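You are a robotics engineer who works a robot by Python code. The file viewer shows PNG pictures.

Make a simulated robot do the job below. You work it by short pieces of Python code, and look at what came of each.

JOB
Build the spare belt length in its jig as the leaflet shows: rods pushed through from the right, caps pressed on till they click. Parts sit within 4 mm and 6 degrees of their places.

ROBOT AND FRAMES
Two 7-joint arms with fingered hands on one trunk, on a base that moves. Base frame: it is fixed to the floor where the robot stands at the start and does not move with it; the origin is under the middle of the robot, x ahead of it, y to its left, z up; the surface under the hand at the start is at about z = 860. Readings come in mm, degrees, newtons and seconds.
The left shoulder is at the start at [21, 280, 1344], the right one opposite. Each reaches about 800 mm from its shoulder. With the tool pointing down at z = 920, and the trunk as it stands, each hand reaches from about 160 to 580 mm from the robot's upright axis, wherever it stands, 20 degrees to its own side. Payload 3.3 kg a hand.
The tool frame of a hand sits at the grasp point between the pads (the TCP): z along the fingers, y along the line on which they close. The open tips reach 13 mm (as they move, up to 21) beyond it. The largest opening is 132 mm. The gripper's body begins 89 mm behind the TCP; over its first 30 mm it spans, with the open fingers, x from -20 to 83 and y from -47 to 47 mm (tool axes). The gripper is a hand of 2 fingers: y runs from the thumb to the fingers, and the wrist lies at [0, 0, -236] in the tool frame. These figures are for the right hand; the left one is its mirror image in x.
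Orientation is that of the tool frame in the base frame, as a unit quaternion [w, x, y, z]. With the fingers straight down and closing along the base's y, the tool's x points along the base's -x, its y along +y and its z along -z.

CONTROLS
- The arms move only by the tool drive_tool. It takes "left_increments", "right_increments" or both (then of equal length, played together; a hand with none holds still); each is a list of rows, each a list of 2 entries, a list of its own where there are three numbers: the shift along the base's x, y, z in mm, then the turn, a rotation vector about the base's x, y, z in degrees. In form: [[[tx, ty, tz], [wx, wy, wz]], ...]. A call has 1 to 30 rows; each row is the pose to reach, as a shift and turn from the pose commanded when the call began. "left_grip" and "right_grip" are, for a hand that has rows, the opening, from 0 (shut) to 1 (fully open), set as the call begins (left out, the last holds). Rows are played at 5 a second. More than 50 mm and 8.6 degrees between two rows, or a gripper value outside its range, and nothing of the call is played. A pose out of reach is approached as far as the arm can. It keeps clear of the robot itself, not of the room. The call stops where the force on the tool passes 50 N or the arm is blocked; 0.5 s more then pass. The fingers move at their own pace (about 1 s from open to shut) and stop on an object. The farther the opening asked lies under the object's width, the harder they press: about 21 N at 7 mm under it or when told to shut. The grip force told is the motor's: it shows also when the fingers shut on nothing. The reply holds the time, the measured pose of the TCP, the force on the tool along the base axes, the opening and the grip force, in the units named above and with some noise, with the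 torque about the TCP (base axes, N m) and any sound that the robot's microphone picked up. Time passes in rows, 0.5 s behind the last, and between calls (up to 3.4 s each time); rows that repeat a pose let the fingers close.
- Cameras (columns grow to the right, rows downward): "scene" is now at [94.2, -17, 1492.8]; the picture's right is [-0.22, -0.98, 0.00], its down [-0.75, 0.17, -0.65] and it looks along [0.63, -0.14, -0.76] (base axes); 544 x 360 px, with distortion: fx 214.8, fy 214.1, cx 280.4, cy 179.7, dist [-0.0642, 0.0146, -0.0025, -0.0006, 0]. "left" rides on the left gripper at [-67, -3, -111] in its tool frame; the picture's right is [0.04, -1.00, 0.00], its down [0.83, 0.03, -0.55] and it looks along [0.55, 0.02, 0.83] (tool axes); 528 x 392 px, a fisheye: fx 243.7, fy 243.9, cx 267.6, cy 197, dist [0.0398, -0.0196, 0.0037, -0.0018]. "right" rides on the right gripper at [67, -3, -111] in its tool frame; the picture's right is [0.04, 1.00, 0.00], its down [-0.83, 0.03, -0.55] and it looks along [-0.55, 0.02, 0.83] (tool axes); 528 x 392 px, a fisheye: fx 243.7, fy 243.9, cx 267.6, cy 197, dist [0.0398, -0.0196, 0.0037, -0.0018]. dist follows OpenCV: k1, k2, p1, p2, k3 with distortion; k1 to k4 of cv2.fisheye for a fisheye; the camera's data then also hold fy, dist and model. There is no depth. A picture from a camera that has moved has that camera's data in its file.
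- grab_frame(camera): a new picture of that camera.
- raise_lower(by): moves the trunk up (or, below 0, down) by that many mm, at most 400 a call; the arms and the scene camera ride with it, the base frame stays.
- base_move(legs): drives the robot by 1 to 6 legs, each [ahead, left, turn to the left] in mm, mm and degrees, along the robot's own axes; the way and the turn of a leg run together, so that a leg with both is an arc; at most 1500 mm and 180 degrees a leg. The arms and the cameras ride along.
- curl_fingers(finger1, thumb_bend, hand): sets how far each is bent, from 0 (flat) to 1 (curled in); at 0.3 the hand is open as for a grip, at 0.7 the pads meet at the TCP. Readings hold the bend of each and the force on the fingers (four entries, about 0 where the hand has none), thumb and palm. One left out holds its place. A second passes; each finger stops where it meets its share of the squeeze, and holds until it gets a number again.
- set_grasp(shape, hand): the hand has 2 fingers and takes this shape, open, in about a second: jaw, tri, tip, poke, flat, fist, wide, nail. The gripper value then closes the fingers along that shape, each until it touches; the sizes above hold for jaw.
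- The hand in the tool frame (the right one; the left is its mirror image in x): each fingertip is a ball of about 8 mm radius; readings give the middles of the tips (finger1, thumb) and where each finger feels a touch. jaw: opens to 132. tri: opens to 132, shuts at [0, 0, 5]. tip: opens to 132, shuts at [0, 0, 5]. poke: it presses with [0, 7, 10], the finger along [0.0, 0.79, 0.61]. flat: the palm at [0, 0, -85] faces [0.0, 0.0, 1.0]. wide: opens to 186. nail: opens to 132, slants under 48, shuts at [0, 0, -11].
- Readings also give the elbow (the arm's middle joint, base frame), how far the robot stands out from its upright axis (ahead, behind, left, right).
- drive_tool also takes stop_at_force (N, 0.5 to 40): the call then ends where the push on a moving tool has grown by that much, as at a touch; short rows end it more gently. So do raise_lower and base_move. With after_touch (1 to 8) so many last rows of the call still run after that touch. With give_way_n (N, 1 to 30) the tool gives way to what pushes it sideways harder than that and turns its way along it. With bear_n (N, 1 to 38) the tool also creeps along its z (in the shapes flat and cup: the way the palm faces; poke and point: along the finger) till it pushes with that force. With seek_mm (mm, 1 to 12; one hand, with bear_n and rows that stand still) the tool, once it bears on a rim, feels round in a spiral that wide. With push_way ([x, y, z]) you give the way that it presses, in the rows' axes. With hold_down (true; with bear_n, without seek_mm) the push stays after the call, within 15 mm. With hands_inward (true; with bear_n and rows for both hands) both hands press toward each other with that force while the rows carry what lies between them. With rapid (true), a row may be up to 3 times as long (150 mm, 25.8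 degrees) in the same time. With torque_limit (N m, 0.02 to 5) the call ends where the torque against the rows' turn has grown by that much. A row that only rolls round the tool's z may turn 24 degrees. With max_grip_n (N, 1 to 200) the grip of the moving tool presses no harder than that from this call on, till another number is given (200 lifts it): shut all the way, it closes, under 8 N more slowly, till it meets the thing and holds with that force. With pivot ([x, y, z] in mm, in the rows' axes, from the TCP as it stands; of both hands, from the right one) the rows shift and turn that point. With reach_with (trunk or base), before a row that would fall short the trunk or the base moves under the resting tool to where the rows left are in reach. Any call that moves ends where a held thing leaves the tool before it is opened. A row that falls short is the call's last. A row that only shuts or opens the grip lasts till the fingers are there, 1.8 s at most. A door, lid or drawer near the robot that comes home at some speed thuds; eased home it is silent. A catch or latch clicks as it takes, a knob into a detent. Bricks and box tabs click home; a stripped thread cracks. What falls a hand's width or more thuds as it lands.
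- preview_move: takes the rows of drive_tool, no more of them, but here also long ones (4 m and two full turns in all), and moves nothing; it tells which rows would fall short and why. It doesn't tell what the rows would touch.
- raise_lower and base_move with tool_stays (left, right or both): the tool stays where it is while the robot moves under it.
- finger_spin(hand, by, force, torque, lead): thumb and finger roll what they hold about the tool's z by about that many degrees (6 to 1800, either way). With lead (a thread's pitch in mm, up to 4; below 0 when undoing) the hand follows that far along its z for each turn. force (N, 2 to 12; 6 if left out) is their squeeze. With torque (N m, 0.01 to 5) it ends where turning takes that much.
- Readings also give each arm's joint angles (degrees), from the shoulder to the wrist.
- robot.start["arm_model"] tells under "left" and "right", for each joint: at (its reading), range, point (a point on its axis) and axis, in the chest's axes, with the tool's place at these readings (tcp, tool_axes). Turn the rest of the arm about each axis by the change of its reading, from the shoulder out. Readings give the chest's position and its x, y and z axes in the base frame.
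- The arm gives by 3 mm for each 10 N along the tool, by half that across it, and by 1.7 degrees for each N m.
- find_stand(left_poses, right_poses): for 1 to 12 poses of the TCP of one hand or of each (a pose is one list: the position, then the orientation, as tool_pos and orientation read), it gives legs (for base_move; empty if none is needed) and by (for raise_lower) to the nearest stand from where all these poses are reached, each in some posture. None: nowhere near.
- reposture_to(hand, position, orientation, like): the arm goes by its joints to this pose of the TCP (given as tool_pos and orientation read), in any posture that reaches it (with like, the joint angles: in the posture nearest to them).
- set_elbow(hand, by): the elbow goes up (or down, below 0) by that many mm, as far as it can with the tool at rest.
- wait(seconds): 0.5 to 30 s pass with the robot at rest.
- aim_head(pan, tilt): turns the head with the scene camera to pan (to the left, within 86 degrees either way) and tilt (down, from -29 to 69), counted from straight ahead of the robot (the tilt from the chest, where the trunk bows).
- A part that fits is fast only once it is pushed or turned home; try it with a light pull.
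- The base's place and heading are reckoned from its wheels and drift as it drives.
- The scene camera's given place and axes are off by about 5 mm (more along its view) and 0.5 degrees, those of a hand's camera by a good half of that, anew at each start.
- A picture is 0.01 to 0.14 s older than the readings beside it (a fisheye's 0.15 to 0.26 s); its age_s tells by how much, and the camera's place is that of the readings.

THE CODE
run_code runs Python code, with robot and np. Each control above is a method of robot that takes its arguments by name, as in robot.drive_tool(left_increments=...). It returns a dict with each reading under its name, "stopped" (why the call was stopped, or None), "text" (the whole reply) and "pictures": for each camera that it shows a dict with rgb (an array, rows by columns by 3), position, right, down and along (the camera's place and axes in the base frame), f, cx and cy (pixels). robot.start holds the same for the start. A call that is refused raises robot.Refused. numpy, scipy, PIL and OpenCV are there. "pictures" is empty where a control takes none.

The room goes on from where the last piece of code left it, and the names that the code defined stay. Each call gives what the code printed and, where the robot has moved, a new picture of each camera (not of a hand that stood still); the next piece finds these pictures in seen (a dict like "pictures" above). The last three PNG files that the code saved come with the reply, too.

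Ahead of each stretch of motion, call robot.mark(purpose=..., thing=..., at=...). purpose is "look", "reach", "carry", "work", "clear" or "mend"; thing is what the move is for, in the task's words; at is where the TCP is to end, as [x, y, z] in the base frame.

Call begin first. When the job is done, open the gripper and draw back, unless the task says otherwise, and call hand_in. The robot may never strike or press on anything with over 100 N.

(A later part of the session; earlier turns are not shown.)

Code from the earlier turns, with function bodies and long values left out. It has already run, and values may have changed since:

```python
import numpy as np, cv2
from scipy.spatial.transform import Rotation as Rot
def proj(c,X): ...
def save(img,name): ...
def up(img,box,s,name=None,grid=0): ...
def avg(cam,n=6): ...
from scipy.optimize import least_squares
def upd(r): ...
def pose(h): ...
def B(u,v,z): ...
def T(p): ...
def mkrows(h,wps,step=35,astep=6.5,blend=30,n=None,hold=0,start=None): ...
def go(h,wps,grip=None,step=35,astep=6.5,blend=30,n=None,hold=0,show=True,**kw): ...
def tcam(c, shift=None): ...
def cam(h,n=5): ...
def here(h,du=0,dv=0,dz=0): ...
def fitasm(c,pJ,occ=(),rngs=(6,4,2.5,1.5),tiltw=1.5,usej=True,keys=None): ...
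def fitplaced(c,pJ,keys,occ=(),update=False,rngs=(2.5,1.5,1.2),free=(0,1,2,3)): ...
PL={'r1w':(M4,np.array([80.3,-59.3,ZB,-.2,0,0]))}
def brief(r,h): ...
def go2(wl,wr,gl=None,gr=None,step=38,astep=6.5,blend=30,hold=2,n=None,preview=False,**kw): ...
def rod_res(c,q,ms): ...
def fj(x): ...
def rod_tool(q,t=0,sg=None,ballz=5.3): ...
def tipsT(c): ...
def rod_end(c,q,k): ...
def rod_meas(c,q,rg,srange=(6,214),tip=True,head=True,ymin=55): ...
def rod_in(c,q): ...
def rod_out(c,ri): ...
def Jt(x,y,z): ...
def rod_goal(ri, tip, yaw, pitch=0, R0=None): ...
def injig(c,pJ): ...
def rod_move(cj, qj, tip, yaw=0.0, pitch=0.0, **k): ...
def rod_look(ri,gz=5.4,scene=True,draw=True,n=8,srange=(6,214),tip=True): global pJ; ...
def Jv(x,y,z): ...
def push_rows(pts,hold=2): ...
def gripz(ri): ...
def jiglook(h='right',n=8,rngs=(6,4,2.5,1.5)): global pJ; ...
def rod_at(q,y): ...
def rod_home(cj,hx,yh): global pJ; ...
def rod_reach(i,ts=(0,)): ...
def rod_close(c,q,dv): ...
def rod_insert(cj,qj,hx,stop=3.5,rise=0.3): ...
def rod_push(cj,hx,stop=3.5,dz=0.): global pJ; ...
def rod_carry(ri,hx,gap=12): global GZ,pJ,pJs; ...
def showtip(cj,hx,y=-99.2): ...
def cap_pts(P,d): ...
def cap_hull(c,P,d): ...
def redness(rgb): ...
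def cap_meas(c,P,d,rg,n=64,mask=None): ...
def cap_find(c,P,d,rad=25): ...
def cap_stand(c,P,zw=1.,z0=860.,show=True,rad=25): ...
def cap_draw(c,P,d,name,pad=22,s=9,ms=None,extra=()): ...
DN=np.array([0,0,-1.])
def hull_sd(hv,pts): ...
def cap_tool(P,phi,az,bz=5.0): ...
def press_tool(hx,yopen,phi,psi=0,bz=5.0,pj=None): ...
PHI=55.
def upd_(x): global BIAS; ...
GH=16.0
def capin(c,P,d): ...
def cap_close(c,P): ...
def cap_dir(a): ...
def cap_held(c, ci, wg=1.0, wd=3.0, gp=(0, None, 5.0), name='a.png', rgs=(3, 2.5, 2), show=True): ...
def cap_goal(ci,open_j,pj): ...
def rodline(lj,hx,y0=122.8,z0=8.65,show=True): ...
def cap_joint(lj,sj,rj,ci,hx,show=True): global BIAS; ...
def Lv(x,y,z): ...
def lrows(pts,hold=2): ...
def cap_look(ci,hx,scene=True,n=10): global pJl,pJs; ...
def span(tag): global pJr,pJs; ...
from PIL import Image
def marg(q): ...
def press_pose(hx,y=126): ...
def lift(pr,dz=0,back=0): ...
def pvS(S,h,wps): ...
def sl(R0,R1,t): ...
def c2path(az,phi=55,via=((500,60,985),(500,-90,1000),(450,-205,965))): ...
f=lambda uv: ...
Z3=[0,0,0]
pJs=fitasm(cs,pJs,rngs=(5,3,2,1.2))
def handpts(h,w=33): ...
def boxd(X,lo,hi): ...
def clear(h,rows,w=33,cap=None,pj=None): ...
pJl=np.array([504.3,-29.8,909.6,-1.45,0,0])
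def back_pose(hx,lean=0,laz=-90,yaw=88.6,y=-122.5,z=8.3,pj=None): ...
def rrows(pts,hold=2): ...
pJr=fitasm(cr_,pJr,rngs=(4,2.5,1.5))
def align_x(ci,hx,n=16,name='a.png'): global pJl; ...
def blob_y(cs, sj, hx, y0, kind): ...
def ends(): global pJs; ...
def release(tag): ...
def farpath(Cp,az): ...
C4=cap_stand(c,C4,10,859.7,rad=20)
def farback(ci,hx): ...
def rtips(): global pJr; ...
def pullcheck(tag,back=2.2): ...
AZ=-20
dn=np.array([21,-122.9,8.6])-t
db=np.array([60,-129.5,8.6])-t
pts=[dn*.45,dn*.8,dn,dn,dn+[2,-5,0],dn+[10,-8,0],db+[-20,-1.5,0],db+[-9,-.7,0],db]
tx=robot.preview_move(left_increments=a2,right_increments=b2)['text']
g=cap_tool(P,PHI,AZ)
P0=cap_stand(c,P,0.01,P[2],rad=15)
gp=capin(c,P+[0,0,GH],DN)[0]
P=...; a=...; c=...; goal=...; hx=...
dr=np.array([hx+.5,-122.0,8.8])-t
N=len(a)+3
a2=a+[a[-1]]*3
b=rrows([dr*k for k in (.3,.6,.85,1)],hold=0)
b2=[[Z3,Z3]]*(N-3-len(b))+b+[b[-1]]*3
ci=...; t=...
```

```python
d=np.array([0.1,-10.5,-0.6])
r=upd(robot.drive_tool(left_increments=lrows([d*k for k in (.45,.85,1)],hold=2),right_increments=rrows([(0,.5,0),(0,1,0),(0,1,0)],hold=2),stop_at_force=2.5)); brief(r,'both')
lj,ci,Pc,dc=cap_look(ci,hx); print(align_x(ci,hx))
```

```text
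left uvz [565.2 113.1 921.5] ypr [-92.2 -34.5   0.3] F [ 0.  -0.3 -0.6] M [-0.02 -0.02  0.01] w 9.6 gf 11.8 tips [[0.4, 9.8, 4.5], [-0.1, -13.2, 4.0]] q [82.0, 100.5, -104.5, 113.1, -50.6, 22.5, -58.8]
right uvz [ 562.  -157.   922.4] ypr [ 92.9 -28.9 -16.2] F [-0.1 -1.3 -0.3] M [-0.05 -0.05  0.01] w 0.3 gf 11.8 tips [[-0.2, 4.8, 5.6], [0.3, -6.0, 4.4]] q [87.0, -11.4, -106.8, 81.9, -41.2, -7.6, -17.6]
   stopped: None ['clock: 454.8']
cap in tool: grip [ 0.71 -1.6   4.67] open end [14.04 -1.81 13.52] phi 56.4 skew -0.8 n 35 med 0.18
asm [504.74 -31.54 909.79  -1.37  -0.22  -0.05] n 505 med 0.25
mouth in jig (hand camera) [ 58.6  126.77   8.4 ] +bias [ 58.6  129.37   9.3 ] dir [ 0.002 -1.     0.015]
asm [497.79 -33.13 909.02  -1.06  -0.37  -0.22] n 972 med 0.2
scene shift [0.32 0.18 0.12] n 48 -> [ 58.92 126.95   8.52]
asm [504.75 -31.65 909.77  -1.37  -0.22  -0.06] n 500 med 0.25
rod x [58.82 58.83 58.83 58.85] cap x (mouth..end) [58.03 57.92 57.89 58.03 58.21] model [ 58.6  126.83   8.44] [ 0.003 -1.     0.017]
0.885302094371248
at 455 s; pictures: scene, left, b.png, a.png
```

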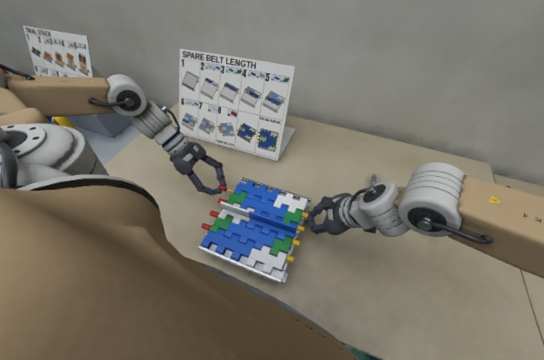

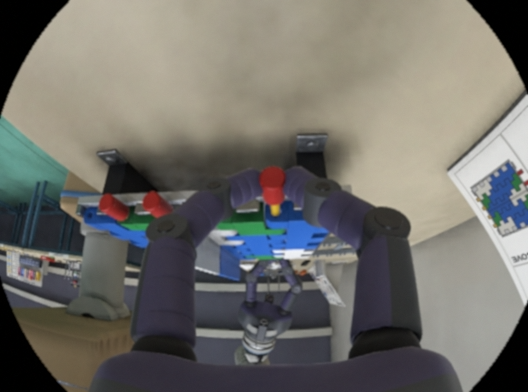

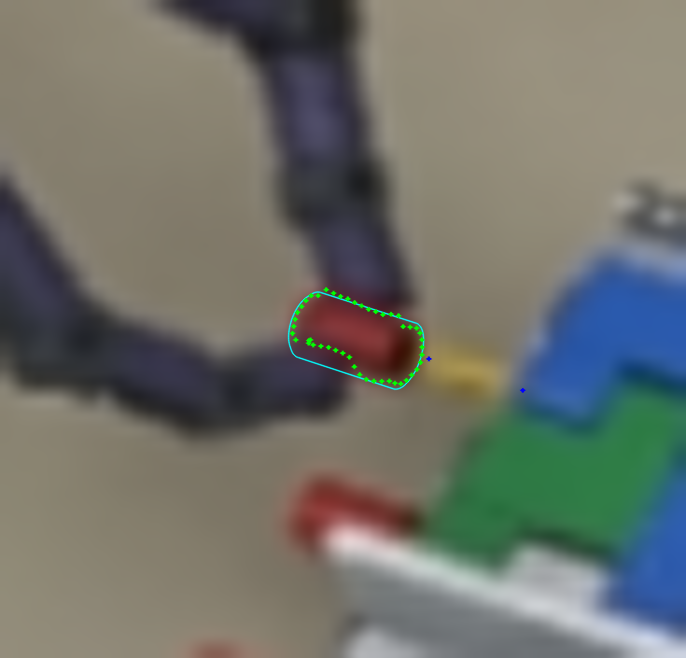

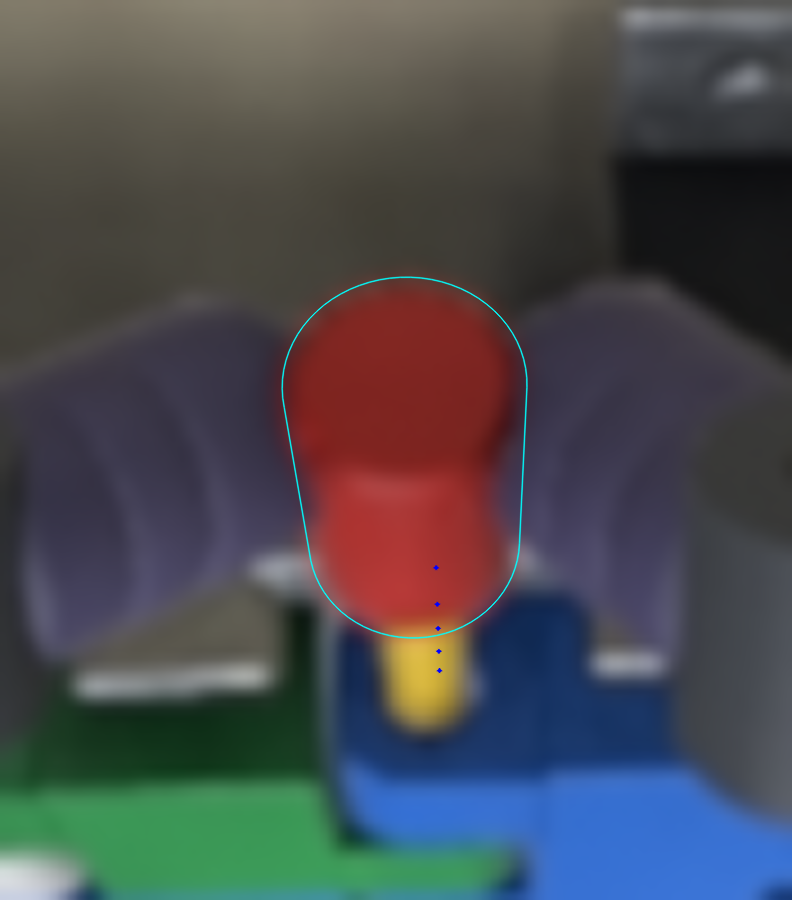

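```python
robot.mark(purpose='work',thing='press the fourth cap on till it clicks',at=[float(x) for x in pose('left')[0]+Lv(1,-25,0)])
r=upd(robot.drive_tool(left_increments=lrows([(.4+.035*y,-y,.2) for y in (1.5,3,5,7,10,14,18,21,24,27,29.5)]),stop_at_force=5)); brief(r,'both')
rj,lj=span('after push'); ends()
```

```text
left uvz [565.2  91.9 920.9] ypr [-92.1 -34.4   0.2] F [-0.7  2.7  1.2] M [ 0.05  0.01 -0.01] w 9.9 gf 11.8 tips [[0.4, 9.8, 4.5], [-0.1, -13.2, 4.0]] q [81.6, 98.4, -104.5, 116.4, -48.4, 19.3, -54.3]
right uvz [ 562.  -158.8  922.2] ypr [ 92.9 -28.9 -16.2] F [-1.2 -2.2  1.1] M [-0.03 -0.01 -0.01] w 0.3 gf 12.1 tips [[-0.2, 4.8, 5.6], [0.3, -6.0, 4.4]] q [87.0, -11.2, -106.8, 82.2, -41.1, -7.6, -17.6]
   stopped: stopped in row 11 (left hand): the force on the tool changed by as much as was asked; the commanded pose now lies on the row's line, as far along as the tool got ['clock: 457.5', 'heard: snap', "stopped in row 11 (left hand): the force on the tool changed by as much as was asked; the commanded pose now lies on the row's line, as far along as the tool got"]
asm [504.23 -32.41 909.4   -1.03  -0.29   0.01] n 617 med 0.22
asm [503.91 -29.93 909.54  -1.44  -0.07  -0.05] n 503 med 0.25
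after push right tcp [  60.07 -125.3    12.53] mouth [ 59.38 104.     8.65] grip in tool [ 0.93 -1.14  4.55]
asm [497.83 -33.   908.89  -1.06  -0.38  -0.21] n 978 med 0.2
heads [array([ -59.4, -108.3]), array([ -18.1, -108.6]), array([  21.1, -108.8]), array([  61.2, -106.3])]
caps  [array([-60.4, 117.8]), array([-21. , 117.6]), array([ 21.4, 120.5]), array([ 61.1, 117.3])]
at 458 s; pictures: scene, left
```

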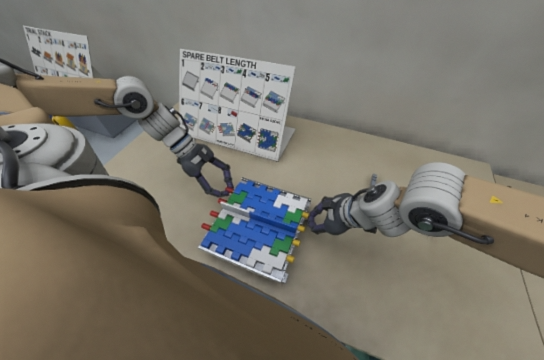

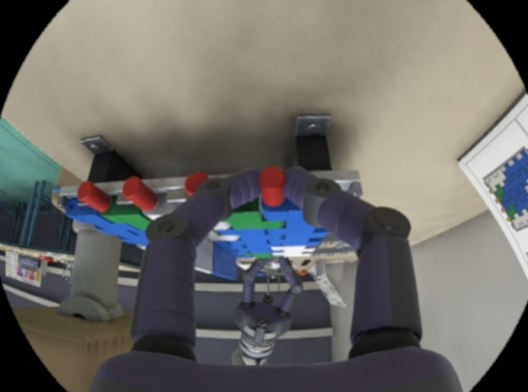

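```python
r=pullcheck('fourth cap',back=4.2); rj,lj=span('after pull'); ends()
```

```text
left uvz [566.4  91.  920.2] ypr [-92.1 -34.5   0.1] F [-1.   2.4  1.9] M [-0.01  0.03 -0.04] w 9.9 gf 12.1 tips [[0.0, 11.1, 5.1], [-0.1, -13.2, 4.0]] q [81.4, 98.3, -104.3, 116.5, -48.3, 19.2, -54.0]
right uvz [ 563.1 -158.   923.1] ypr [ 92.9 -28.8 -16.1] F [-0.  -2.1 -0.3] M [-0.04 -0.    0.  ] w 0.3 gf 12.0 tips [[-0.2, 4.8, 5.6], [0.3, -6.0, 4.4]] q [87.0, -11.2, -106.8, 82.0, -41.2, -7.5, -17.6]
   stopped: None ['clock: 459.2', 'a touch in row 4; it went on from row 7']
asm [504.89 -31.83 909.42  -1.1   -0.26  -0.11] n 635 med 0.21
asm [504.51 -31.24 909.26  -1.34  -0.05  -0.09] n 481 med 0.23
after pull right tcp [  60.66 -125.04   13.17] mouth [ 60.   104.3    8.53] grip in tool [ 0.98 -1.1   4.52]
asm [497.73 -33.45 909.03  -1.26  -0.26  -0.32] n 961 med 0.21
heads [array([ -58.9, -107.9]), array([ -17.8, -108.2]), array([  21.5, -108.4]), array([  62.7, -106.6])]
caps  [array([-60.7, 118. ]), array([-21.2, 117.7]), array([ 21.2, 120.9]), array([ 60.7, 117.6])]
at 459 s; pictures: scene
```

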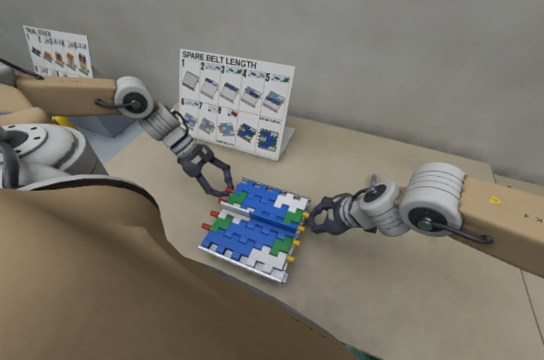

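```python
pr,Rr=pose('right'); pl,Rl=pose('left')
robot.mark(purpose='clear',thing='far rod and its cap',at=[float(x) for x in pr+Lv(-10,-50,50)])
r=upd(robot.drive_tool(right_increments=rrows([(0,-4,0),(0,-12,4)],hold=0))); brief(r,'both')
L=[(0,0,0),(0,1.5,1.5),(0,9,11),(-3,20,28),(-8,30,46),(-12,36,58)]
Rr_=[(-1,-6,5),(-3,-13,13),(-6,-21,24),(-9,-28,35),(-12,-34,45),(-14,-38,52)]
r=upd(robot.drive_tool(left_increments=lrows(L,hold=2),right_increments=rrows(Rr_,hold=2),left_grip=0.15,right_grip=0.15)); brief(r,'both'); ends()
cs=avg('scene',20); up(cs['rgb'],(185,170,325,290),8,'a.png')
up(cam('left',10)['rgb'],(80,80,420,300),3.4,'b.png'); up(cam('right',10)['rgb'],(150,100,500,320),3.3,'c.png')
```

```text
left uvz [566.7  89.3 921.5] ypr [-92.1 -34.4   0.2] F [ 0.5 -0.7  0.4] M [-0.01 -0.01 -0.03] w 9.9 gf 12.3 tips [[0.0, 11.1, 5.1], [-0.1, -13.2, 4.0]] q [81.4, 98.2, -104.4, 116.6, -48.1, 19.1, -54.0]
right uvz [ 561.8 -170.2  927.4] ypr [ 92.8 -29.1 -16.2] F [ 0.7 -0.1  0.5] M [-0.01 -0.   -0.01] w 0.3 gf 11.9 tips [[-0.2, 4.8, 5.6], [0.3, -6.0, 4.4]] q [87.7, -8.9, -106.4, 84.5, -41.3, -7.7, -17.7]
   stopped: None ['clock: 460.0']
left uvz [554.4 124.6 977.8] ypr [-92.2 -34.5   0.3] F [-0.2  0.1  0.3] M [ 0.01 -0.01  0.  ] w 18.3 gf 0.0 tips [[-1.1, 17.9, 5.4], [0.2, -18.4, 5.6]] q [83.9, 106.7, -91.7, 117.9, -63.6, 27.5, -56.9]
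right uvz [ 547.3 -207.1  979.7] ypr [ 92.7 -29.  -16.1] F [ 0.  -0.   0.2] M [0.   0.   0.01] w 20.9 gf 0.1 tips [[-0.3, 17.9, 4.4], [0.5, -18.9, 4.2]] q [94.3, 0.0, -101.2, 97.6, -46.6, -6.6, -12.4]
   stopped: None ['clock: 462.0']
asm [497.6  -33.64 909.12  -1.37  -0.19  -0.28] n 957 med 0.22
heads [array([ -58.8, -108. ]), array([ -17.5, -108.1]), array([  21.8, -108.4]), array([  61.8, -107.7])]
caps  [array([-60.9, 118. ]), array([-21.4, 117.9]), array([ 21.4, 120.9]), array([ 60.6, 118.3])]
at 462 s; pictures: scene, right, left, a.png, b.png, c.png
```

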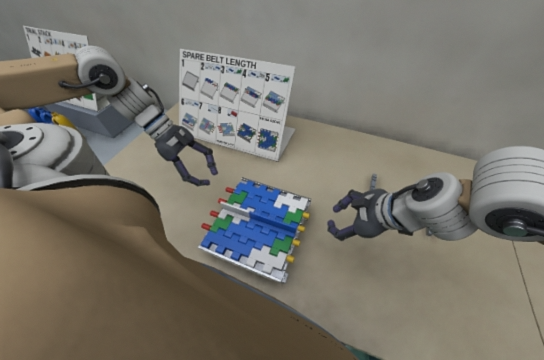

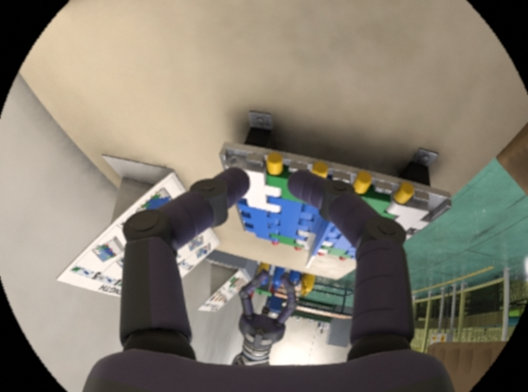

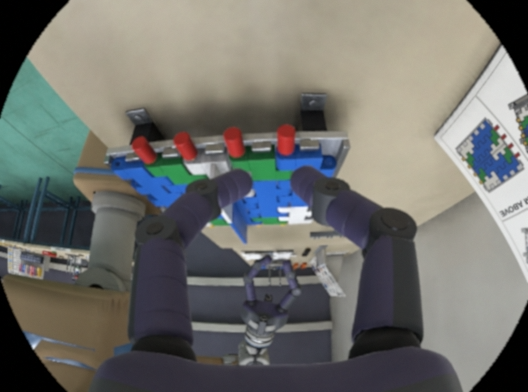

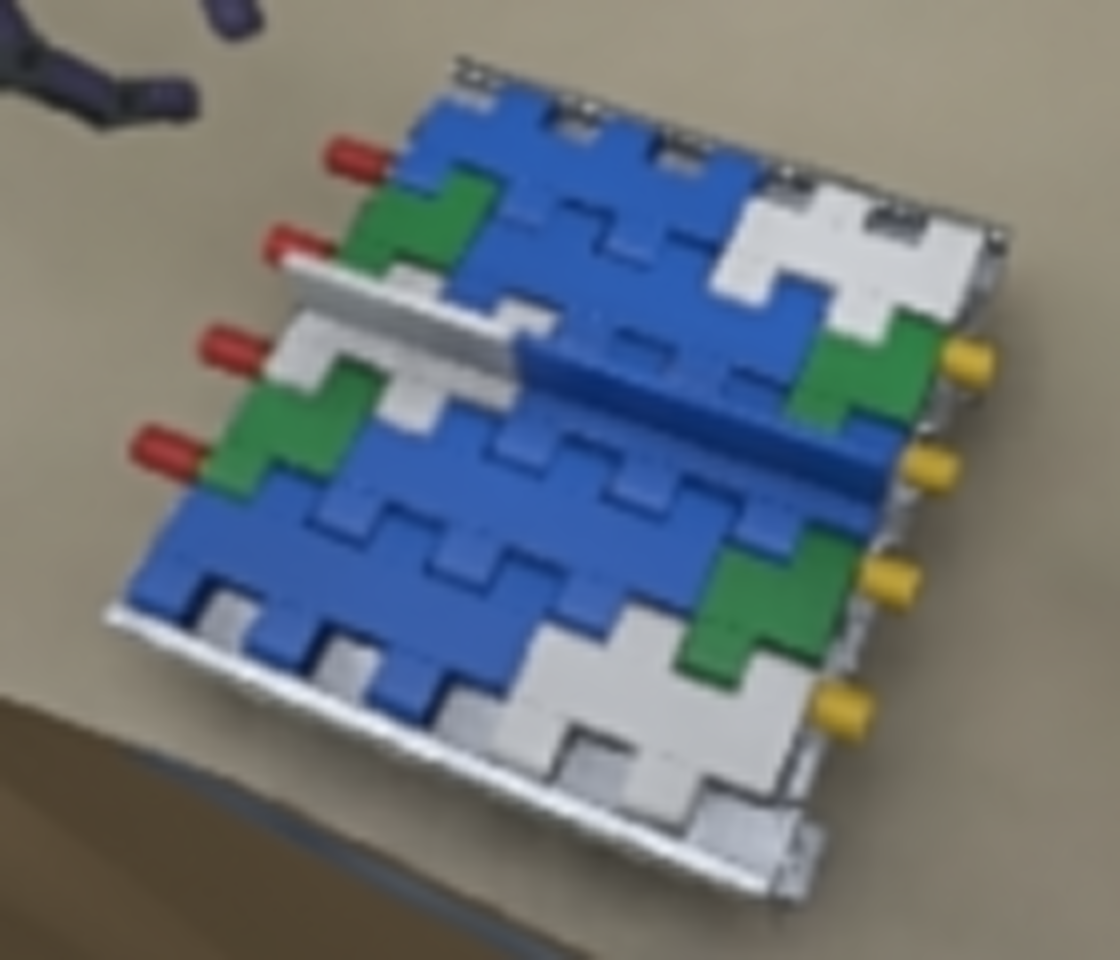

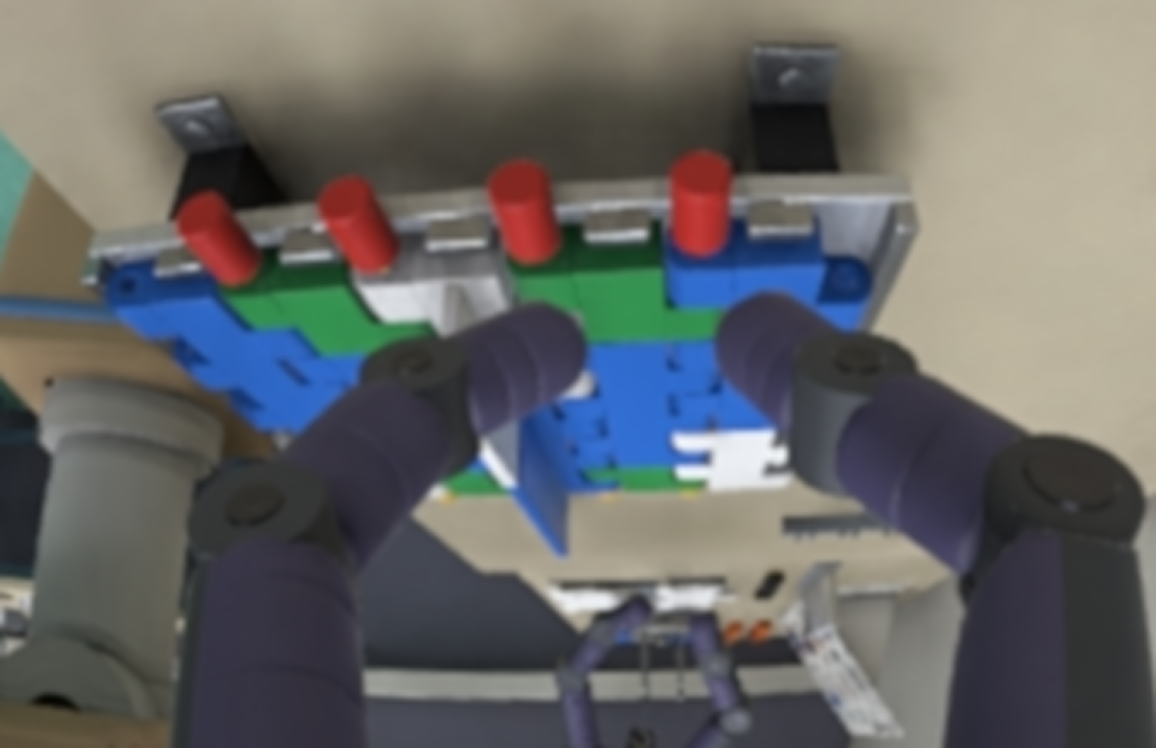

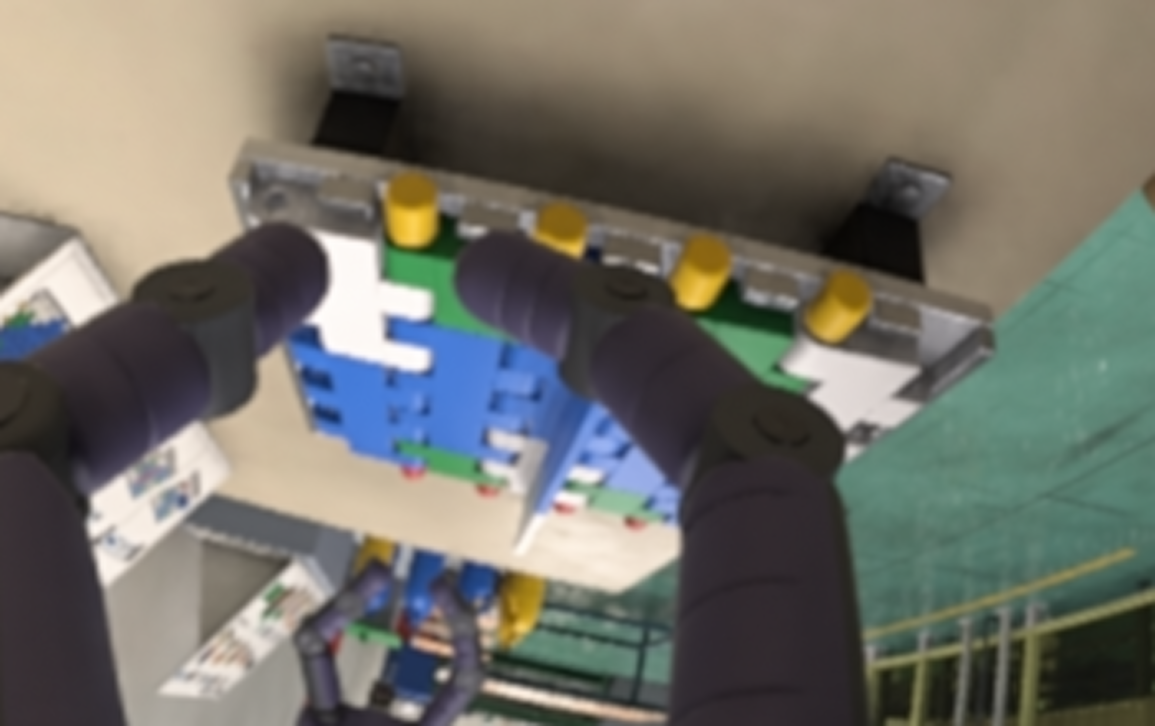

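```python
print({k:np.round(v[1] if isinstance(v,tuple) else v,1) if not isinstance(v,dict) else v for k,v in PL.items()})
cs=tcam(avg('scene',30)); cl_=cam('left',20); cr_=cam('right',20)
res={}
for nm,c,p in (('scene',cs,pJs),('left',cl_,pJl),('right',cr_,pJr)):
    p=np.array(p); 
    pa=fitasm(c,p,rngs=(4,2.5,1.5))
    try: pj_=fitasm(c,pa,rngs=(2.5,1.5,1.2),keys=[])
    except Exception as e: pj_=pa; print('err',e)
    res[nm]=(c,pa,pj_)
```

```text
{'r1w': array([ 79.9, -59.4,   1. ,   0.5,   0. ,   0. ]), 'r1b': array([78.9, 40.4,  1. ,  0.3,  0. ,  0. ]), 'r2b': array([40. ,  0.1,  1. ,  0.1,  0. ,  0. ]), 'r2gr': array([ 39.9, -79.3,   1. ,   0.8,   0. ,   0. ]), 'r2gl': array([39.7, 79.9,  1. ,  2. ,  0. ,  0. ]), 'r3b': array([  0.2, -39.4,   1. ,   0.2,   0. ,   0. ]), 'r3w': array([ 0.2, 59.8,  1. ,  0.1,  0. ,  0. ]), 'r4b': array([-39.5,   0.5,   1. ,  -0.2,   0. ,   0. ]), 'r4gl': array([-40. ,  80.1,   1. ,  -1.2,   0. ,   0. ]), 'r4gr': array([-39.9, -79.2,   1. ,  -0.3,   0. ,   0. ]), 'r5w': array([-80.9, -59. ,   1. ,  -0.2,   0. ,   0. ]), 'r5b': array([-80.3,  40.5,   1. ,   0.4,   0. ,   0. ])}
asm [497.58 -33.73 909.43  -1.34  -0.15  -0.37] n 937 med 0.22
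asm [498.17 -33.22 906.87  -1.17  -0.02  -0.05] n 76 med 0.12
asm [503.53 -30.44 910.2   -1.27  -0.37   0.1 ] n 729 med 0.26
asm [502.72 -30.79 909.93  -1.75  -0.17   0.06] n 90 med 0.13
asm [504.69 -32.82 910.    -1.51  -0.22  -0.07] n 771 med 0.22
asm [504.22 -33.25 910.07  -1.6   -0.13   0.1 ] n 78 med 0.16
at 462 s; pictures: none, as the robot has not moved
```

```python
cs,pa,pj_=res['scene']
try:
    o=fitplaced(cs,pa,list(PL.keys()),update=False)
except Exception as e: print('err',repr(e))
# caps: left camera + scene, each in its own jig frame
for tag,ix in (('belt+jig frame',1),('jig-only frame',2)):
    lj=injig(res['left'][0],res['left'][ix]); sj=injig(cs,res['scene'][1]); rj=injig(res['right'][0],res['right'][ix])
    print(tag)
    for hx_ in (-60,-20,20,60):
        x=np.array([hx_,103.,8.6]); d=np.array([0,-1.,0])
        for rg in (4,2.5,2):
            m1=cap_meas(lj,x,d,rg); m2=cap_meas(sj,x,d,2.0,n=48) if hx_!=20 else None
            f=lambda q: np.r_[hull_sd(cap_hull(lj,q,d),m1),(.5*hull_sd(cap_hull(sj,q,d),m2) if m2 is not None else []),(q[2]-8.6)*3]
            x=least_squares(f,x,loss='soft_l1',f_scale=.3).x
        print('  cap',hx_,x.round(1),len(m1))
box=(110,110,320,190); s=5.5
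def rings(c,cj,box,s,ys,name):
    im=up(c['rgb'],box,s); f=lambda uv:np.round(((np.asarray(uv)-box[:2]+.5)*s-.5)*16).astype(np.int32)
    for hx_ in (-60,-20,20,60):
        for y in ys:
            ring=np.array([[hx_+7*np.cos(a),y,8.6+7*np.sin(a)] for a in np.linspace(0,2*np.pi,40)])
            cv2.polylines(im,[f(np.array([proj(cj,X) for X in ring]))],True,(0,255,255),1,cv2.LINE_AA,4)
    save(im,name)
rings(res['left'][0],lj,box,s,(101,124.2),'a.png'); rings(res['right'][0],rj,(250,140,430,215),6.4,(-100.3,-116.3),'b.png')
```

```text
r1w [ 80.03 -59.53   0.9    0.99  -0.     0.  ] n 78
   r1b [79.69 39.3   1.1   0.6  -0.    0.  ] n 61
   r2b [41.68  0.53  0.81 -1.8   0.01 -0.01] n 72
   r2gr [ 40.52 -78.64   1.07  -1.64   0.02  -0.01] n 25
   r2gl [42.57 79.45  1.06  2.59 -0.    0.  ] n 32
   r3b [  1.72 -38.33   0.94   2.31  -0.01   0.01] n 66
   r3w [-0.22 60.39  1.05  0.14 -0.    0.  ] n 50
   r4b [-37.47   1.     0.96   2.63  -0.02   0.01] n 66
   r4gl [-39.88  80.56   1.05   0.58  -0.01   0.  ] n 37
   r4gr [-36.08 -77.18   1.06  -0.39   0.    -0.  ] n 27
   r5w [-80.55 -58.67   0.93   0.26  -0.     0.  ] n 86
   r5b [-80.6   40.05   0.9   -0.2    0.    -0.  ] n 115
belt+jig frame
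  cap -60 [-59.8 104.5   9.4] 64
  cap -20 [-20.9 104.    9.5] 64
  cap 20 [ 19.8 104.1   9.4] 64
  cap 60 [ 60.  104.5   9.5] 64
jig-only frame
  cap -60 [-60.1 104.3   9.4] 64
  cap -20 [-21.1 104.    9.6] 64
  cap 20 [ 19.6 104.6   9.8] 64
  cap 60 [ 59.8 104.8   9.7] 64
at 462 s; pictures: a.png, b.png
```

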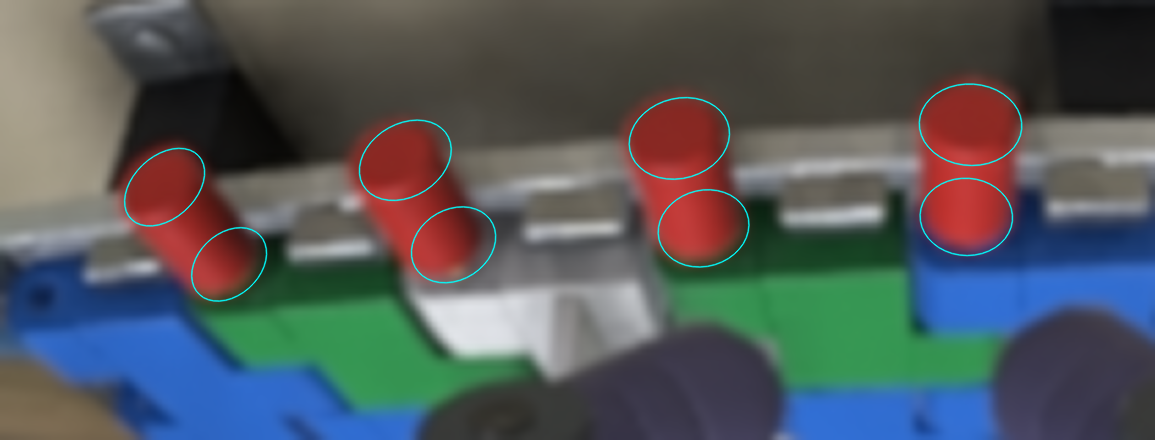

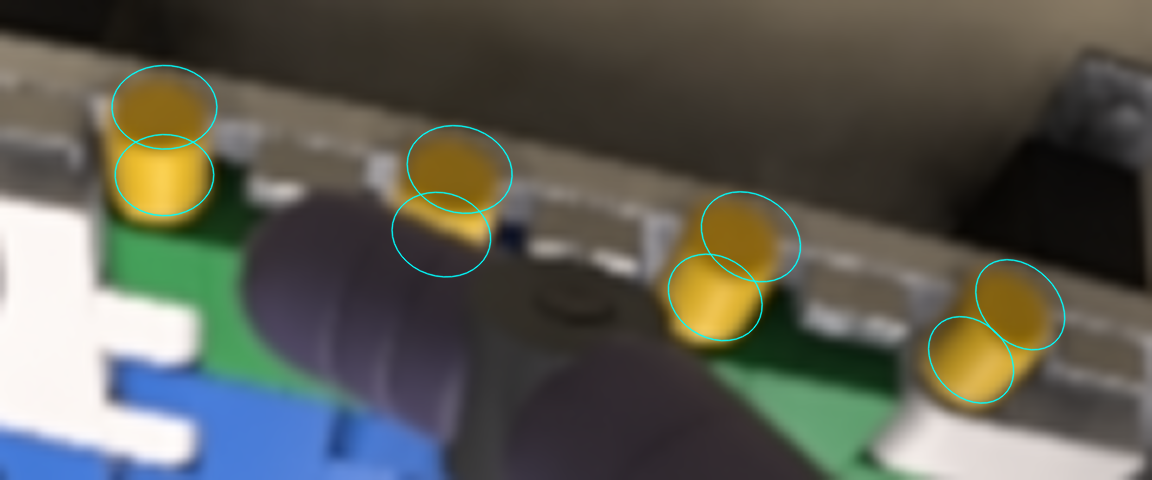

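```python
for nm,keys in (('right',['r1w','r2gr','r4gr','r5w','r2b','r4b']),('left',['r1b','r2gl','r3w','r4gl','r5b'])):
    c,pa,pj_=res[nm]
    for p in (pa,pj_):
        print(nm,np.round(p,1))
        for k in keys:
            try: fitplaced(c,p,[k],update=False)
            except Exception as e: print(k,'err',repr(e)[:50])
# top views rectified to the belt's top face with nominal outlines
def rect(c,pj,z,xr,yr,s,name):
    cj=injig(c,pj); xs=np.arange(xr[1],xr[0],-1/s); ys=np.arange(yr[1],yr[0],-1/s)
    X,Y=np.meshgrid(xs,ys,indexing='ij'); uv=proj(cj,np.stack([X.ravel(),Y.ravel(),np.full(X.size,z)],1)).reshape(*X.shape,2).astype(np.float32)
    im=cv2.remap(np.asarray(c['rgb'],np.float32),uv[...,0],uv[...,1],cv2.INTER_CUBIC).clip(0,255).astype(np.uint8)
    ov=im.copy()
    for x in range(-100,101,20):
        for y in range(-100,101,20):
            if xr[0]<=x<=xr[1] and yr[0]<=y<=yr[1]: cv2.drawMarker(ov,(int((yr[1]-y)*s),int((xr[1]-x)*s)),(255,0,0),cv2.MARKER_CROSS,8,1)
    Image.fromarray(ov).save(name)
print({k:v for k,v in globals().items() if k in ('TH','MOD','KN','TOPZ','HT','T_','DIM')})
rect(cs,res['scene'][1],16.5,(-120,120),(-130,135),4,'a.png')
rect(res['right'][0],res['right'][2],16.5,(-120,120),(-125,-20),4,'b.png')
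```

```text
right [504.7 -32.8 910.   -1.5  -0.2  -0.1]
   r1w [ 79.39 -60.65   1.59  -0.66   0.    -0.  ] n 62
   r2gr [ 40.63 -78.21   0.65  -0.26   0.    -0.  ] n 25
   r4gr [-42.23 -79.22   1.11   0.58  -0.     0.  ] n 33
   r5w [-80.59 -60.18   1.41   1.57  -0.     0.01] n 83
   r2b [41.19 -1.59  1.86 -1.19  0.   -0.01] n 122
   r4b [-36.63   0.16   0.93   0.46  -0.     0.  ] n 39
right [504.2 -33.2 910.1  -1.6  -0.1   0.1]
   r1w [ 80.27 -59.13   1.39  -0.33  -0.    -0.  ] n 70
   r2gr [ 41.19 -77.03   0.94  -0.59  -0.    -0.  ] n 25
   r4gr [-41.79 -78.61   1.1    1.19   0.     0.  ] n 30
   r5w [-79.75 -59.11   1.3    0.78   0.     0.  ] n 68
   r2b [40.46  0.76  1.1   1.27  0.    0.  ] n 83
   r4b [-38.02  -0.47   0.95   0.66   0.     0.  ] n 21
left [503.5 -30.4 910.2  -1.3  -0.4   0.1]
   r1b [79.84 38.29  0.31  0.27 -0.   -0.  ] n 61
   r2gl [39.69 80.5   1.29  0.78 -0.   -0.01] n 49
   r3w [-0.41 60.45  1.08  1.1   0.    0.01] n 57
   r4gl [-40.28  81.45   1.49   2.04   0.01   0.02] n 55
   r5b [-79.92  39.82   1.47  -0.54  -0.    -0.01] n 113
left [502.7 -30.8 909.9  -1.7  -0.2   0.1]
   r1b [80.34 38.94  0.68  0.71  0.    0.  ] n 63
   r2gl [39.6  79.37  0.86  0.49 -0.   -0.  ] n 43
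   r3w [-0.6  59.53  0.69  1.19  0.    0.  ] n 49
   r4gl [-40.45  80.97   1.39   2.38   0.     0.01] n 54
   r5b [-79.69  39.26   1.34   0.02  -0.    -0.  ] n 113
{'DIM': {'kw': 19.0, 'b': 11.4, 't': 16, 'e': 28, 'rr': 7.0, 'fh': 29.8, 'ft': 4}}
at 462 s; pictures: a.png, b.png
```

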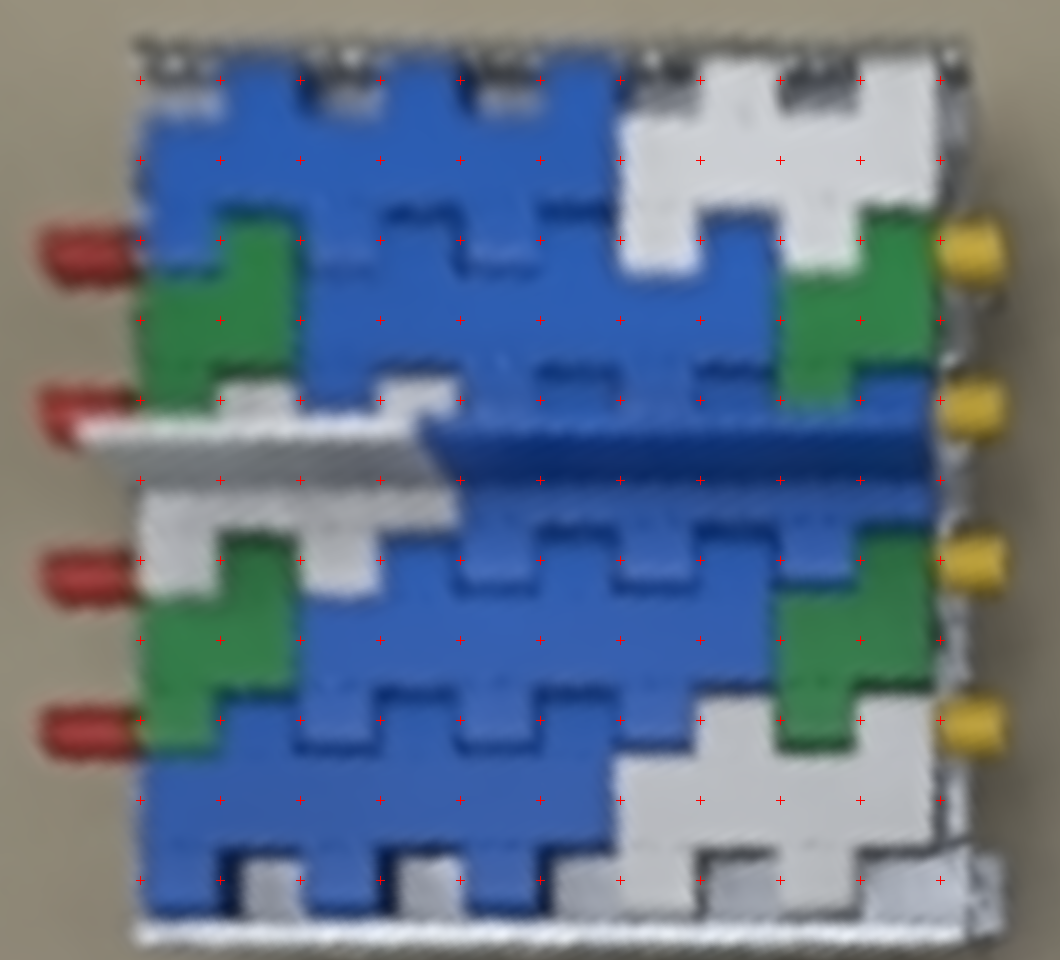

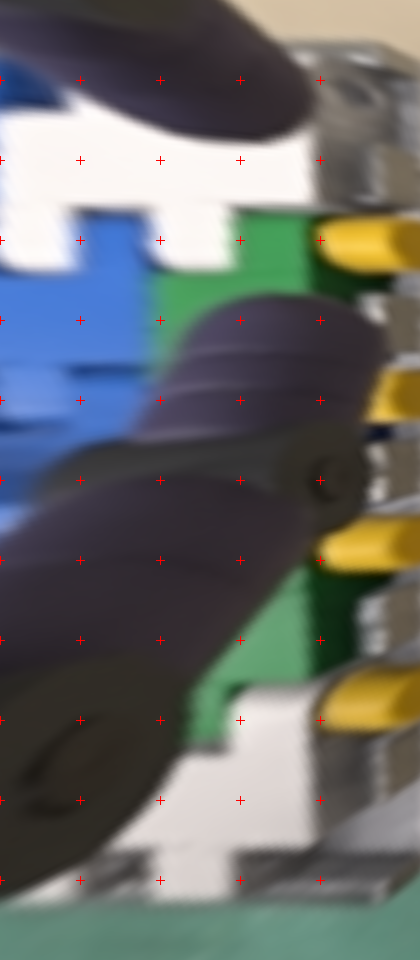

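```python
c=cam('left',40); I=np.asarray(c['rgb'])
im=up(I,(435,85,528,225),7); im=np.asarray(im)
crop=cv2.resize(np.clip(I[85:225,435:528],0,255).astype(np.uint8),None,fx=7,fy=7,interpolation=cv2.INTER_CUBIC)
Image.fromarray(crop).rotate(-112,expand=True,resample=Image.BICUBIC).transpose(Image.ROTATE_180).rotate(180).save('a.png')
Image.fromarray(crop).rotate(68,expand=True,resample=Image.BICUBIC).save('b.png')
import os; print(sorted(os.listdir('.'))[:60])
```

```text
['.link', '.mark', '.new', '.shown', 'a.png', 'b.png', 'c.png', 'l.png', 'lib.py', 'lib2.py', 'lib3.py', 'lib4.py', 'lib5.py', 'lib6.py', 'lib7.py', 'lib8.py', 'lib9.py', 'now.json', 'pics', 'printed.txt', 'r.png', 's.png']
at 462 s; pictures: a.png, b.png
```

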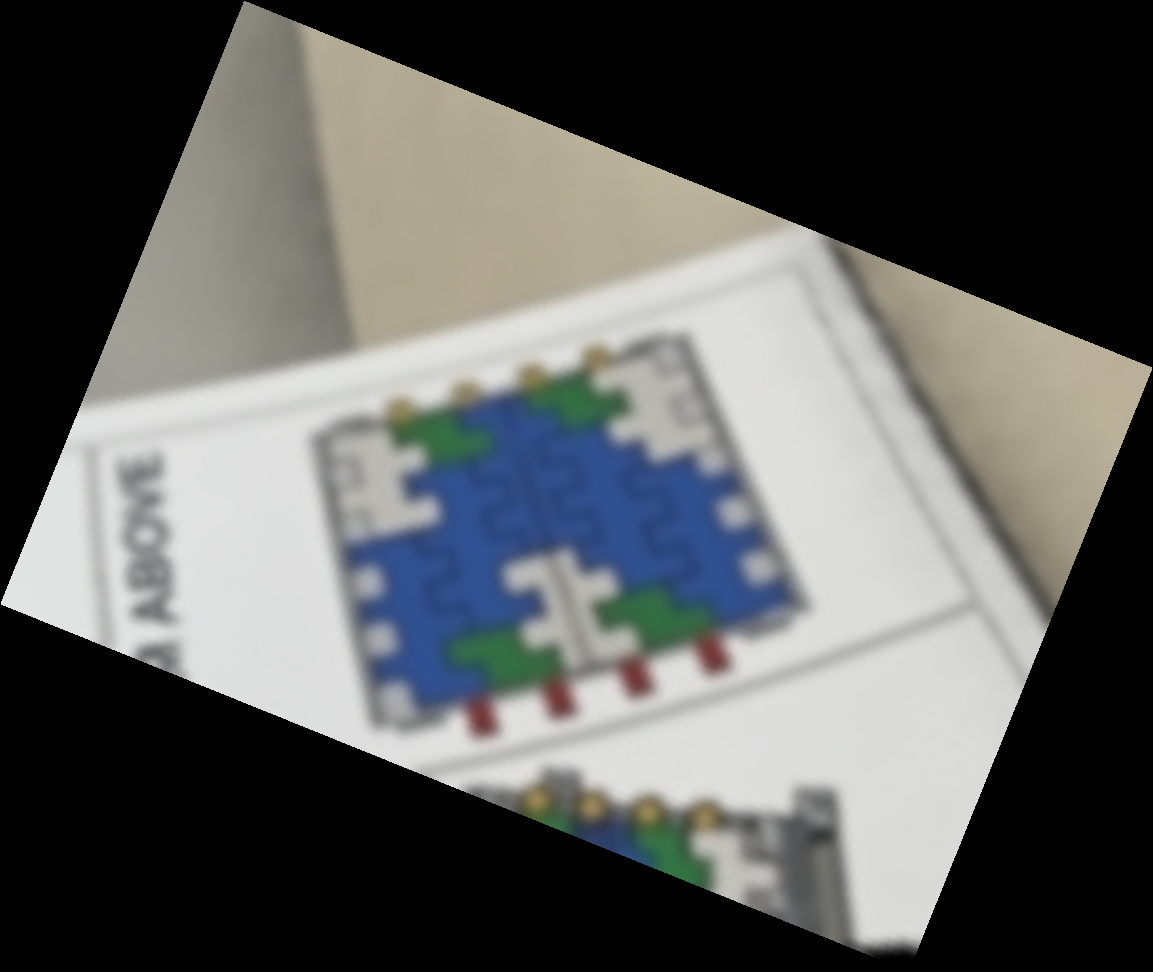

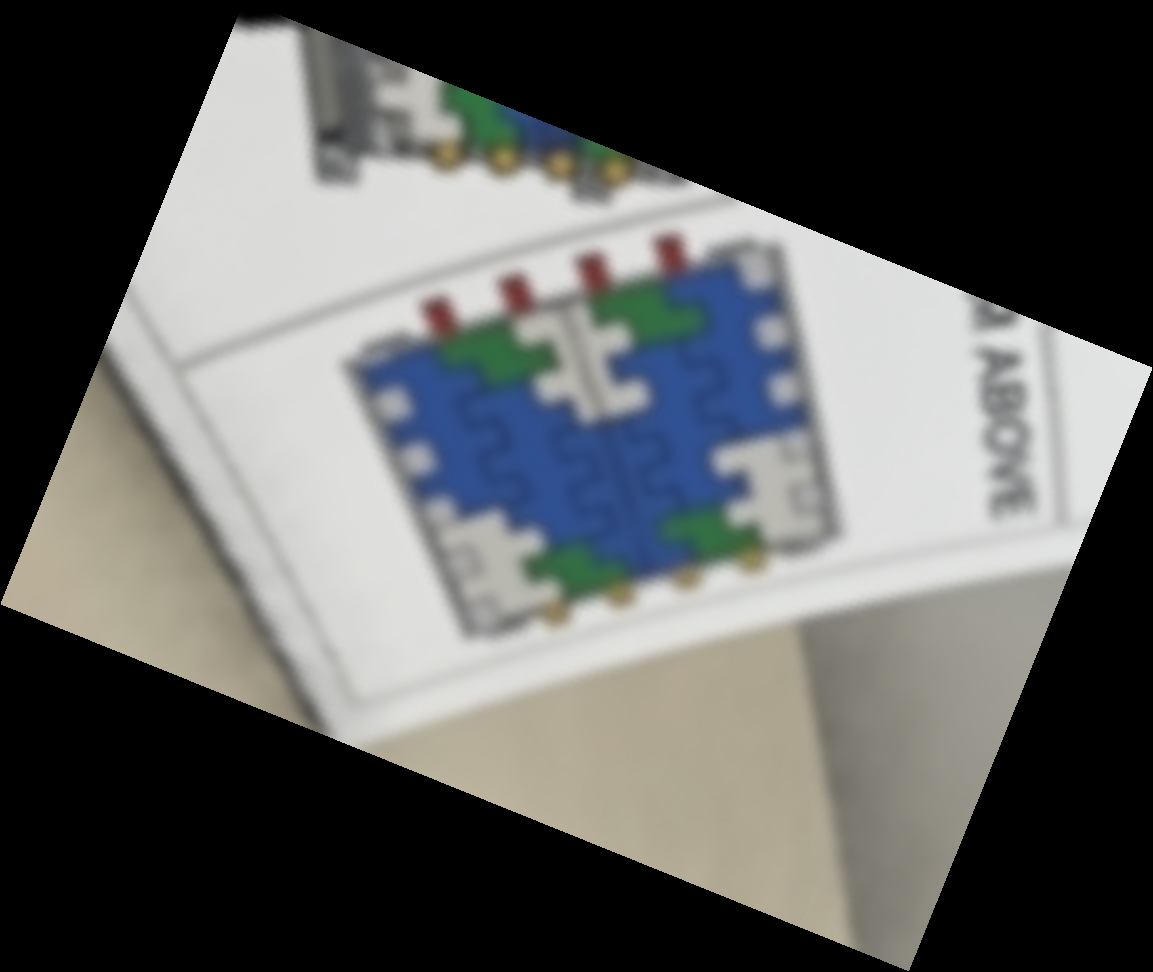

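```python
wl=[(here('left',-20,65,45),None)]; wr=[(here('right',-50,-70,45),None)]
if go2(wl,wr,step=22,hold=1,preview=True):
    robot.mark(purpose='clear',thing='finished belt length',at=[float(x) for x in wl[0][0]])
    r=go2(wl,wr,gl=1.0,gr=1.0,step=22,hold=1,max_grip_n=200)
    ends(); cs=tcam(avg('scene',20)); rect(cs,pJs,16.5,(-120,120),(-130,135),4,'a.png')
```

```text
every row is in reach
left fingertips at the last pose, as now bent (base frame): [[550.0, 16.0, 1019.0], [584.0, 3.0, 1019.0]]
right fingertips at the last pose, as now bent (base frame): [[371.0, -410.0, 1016.0], [402.0, -424.0, 1025.0]]
left uvz [ 534.   188.9 1025.3] ypr [-92.2 -34.5   0.3] F [-0.1  1.   0.4] M [0.03 0.02 0.03] w 130.5 gf 0.1 tips [[0.2, 73.9, 4.7], [-0.4, -74.7, 4.5]] q [71.2, 114.6, -74.4, 110.7, -73.6, 39.5, -69.9]
right uvz [ 496.9 -277.8 1025.5] ypr [ 92.8 -29.1 -16.2] F [-0.4 -0.4 -0.3] M [0.05 0.02 0.01] w 130.2 gf 0.0 tips [[0.2, 74.7, 5.0], [0.9, -74.2, 4.9]] q [100.5, 16.7, -96.9, 119.2, -51.1, -5.7, -6.1]
   stopped: None ['clock: 463.6']
asm [497.5  -33.65 909.52  -1.29  -0.19  -0.33] n 951 med 0.22
heads [array([ -59. , -107.8]), array([ -17.5, -107.8]), array([  21.5, -108.2]), array([  61.3, -107.9])]
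caps  [array([-60.7, 118.3]), array([-21.1, 117.8]), array([ 21.6, 120.5]), array([ 60.5, 118. ])]
at 464 s; pictures: scene, right, left, a.png
```

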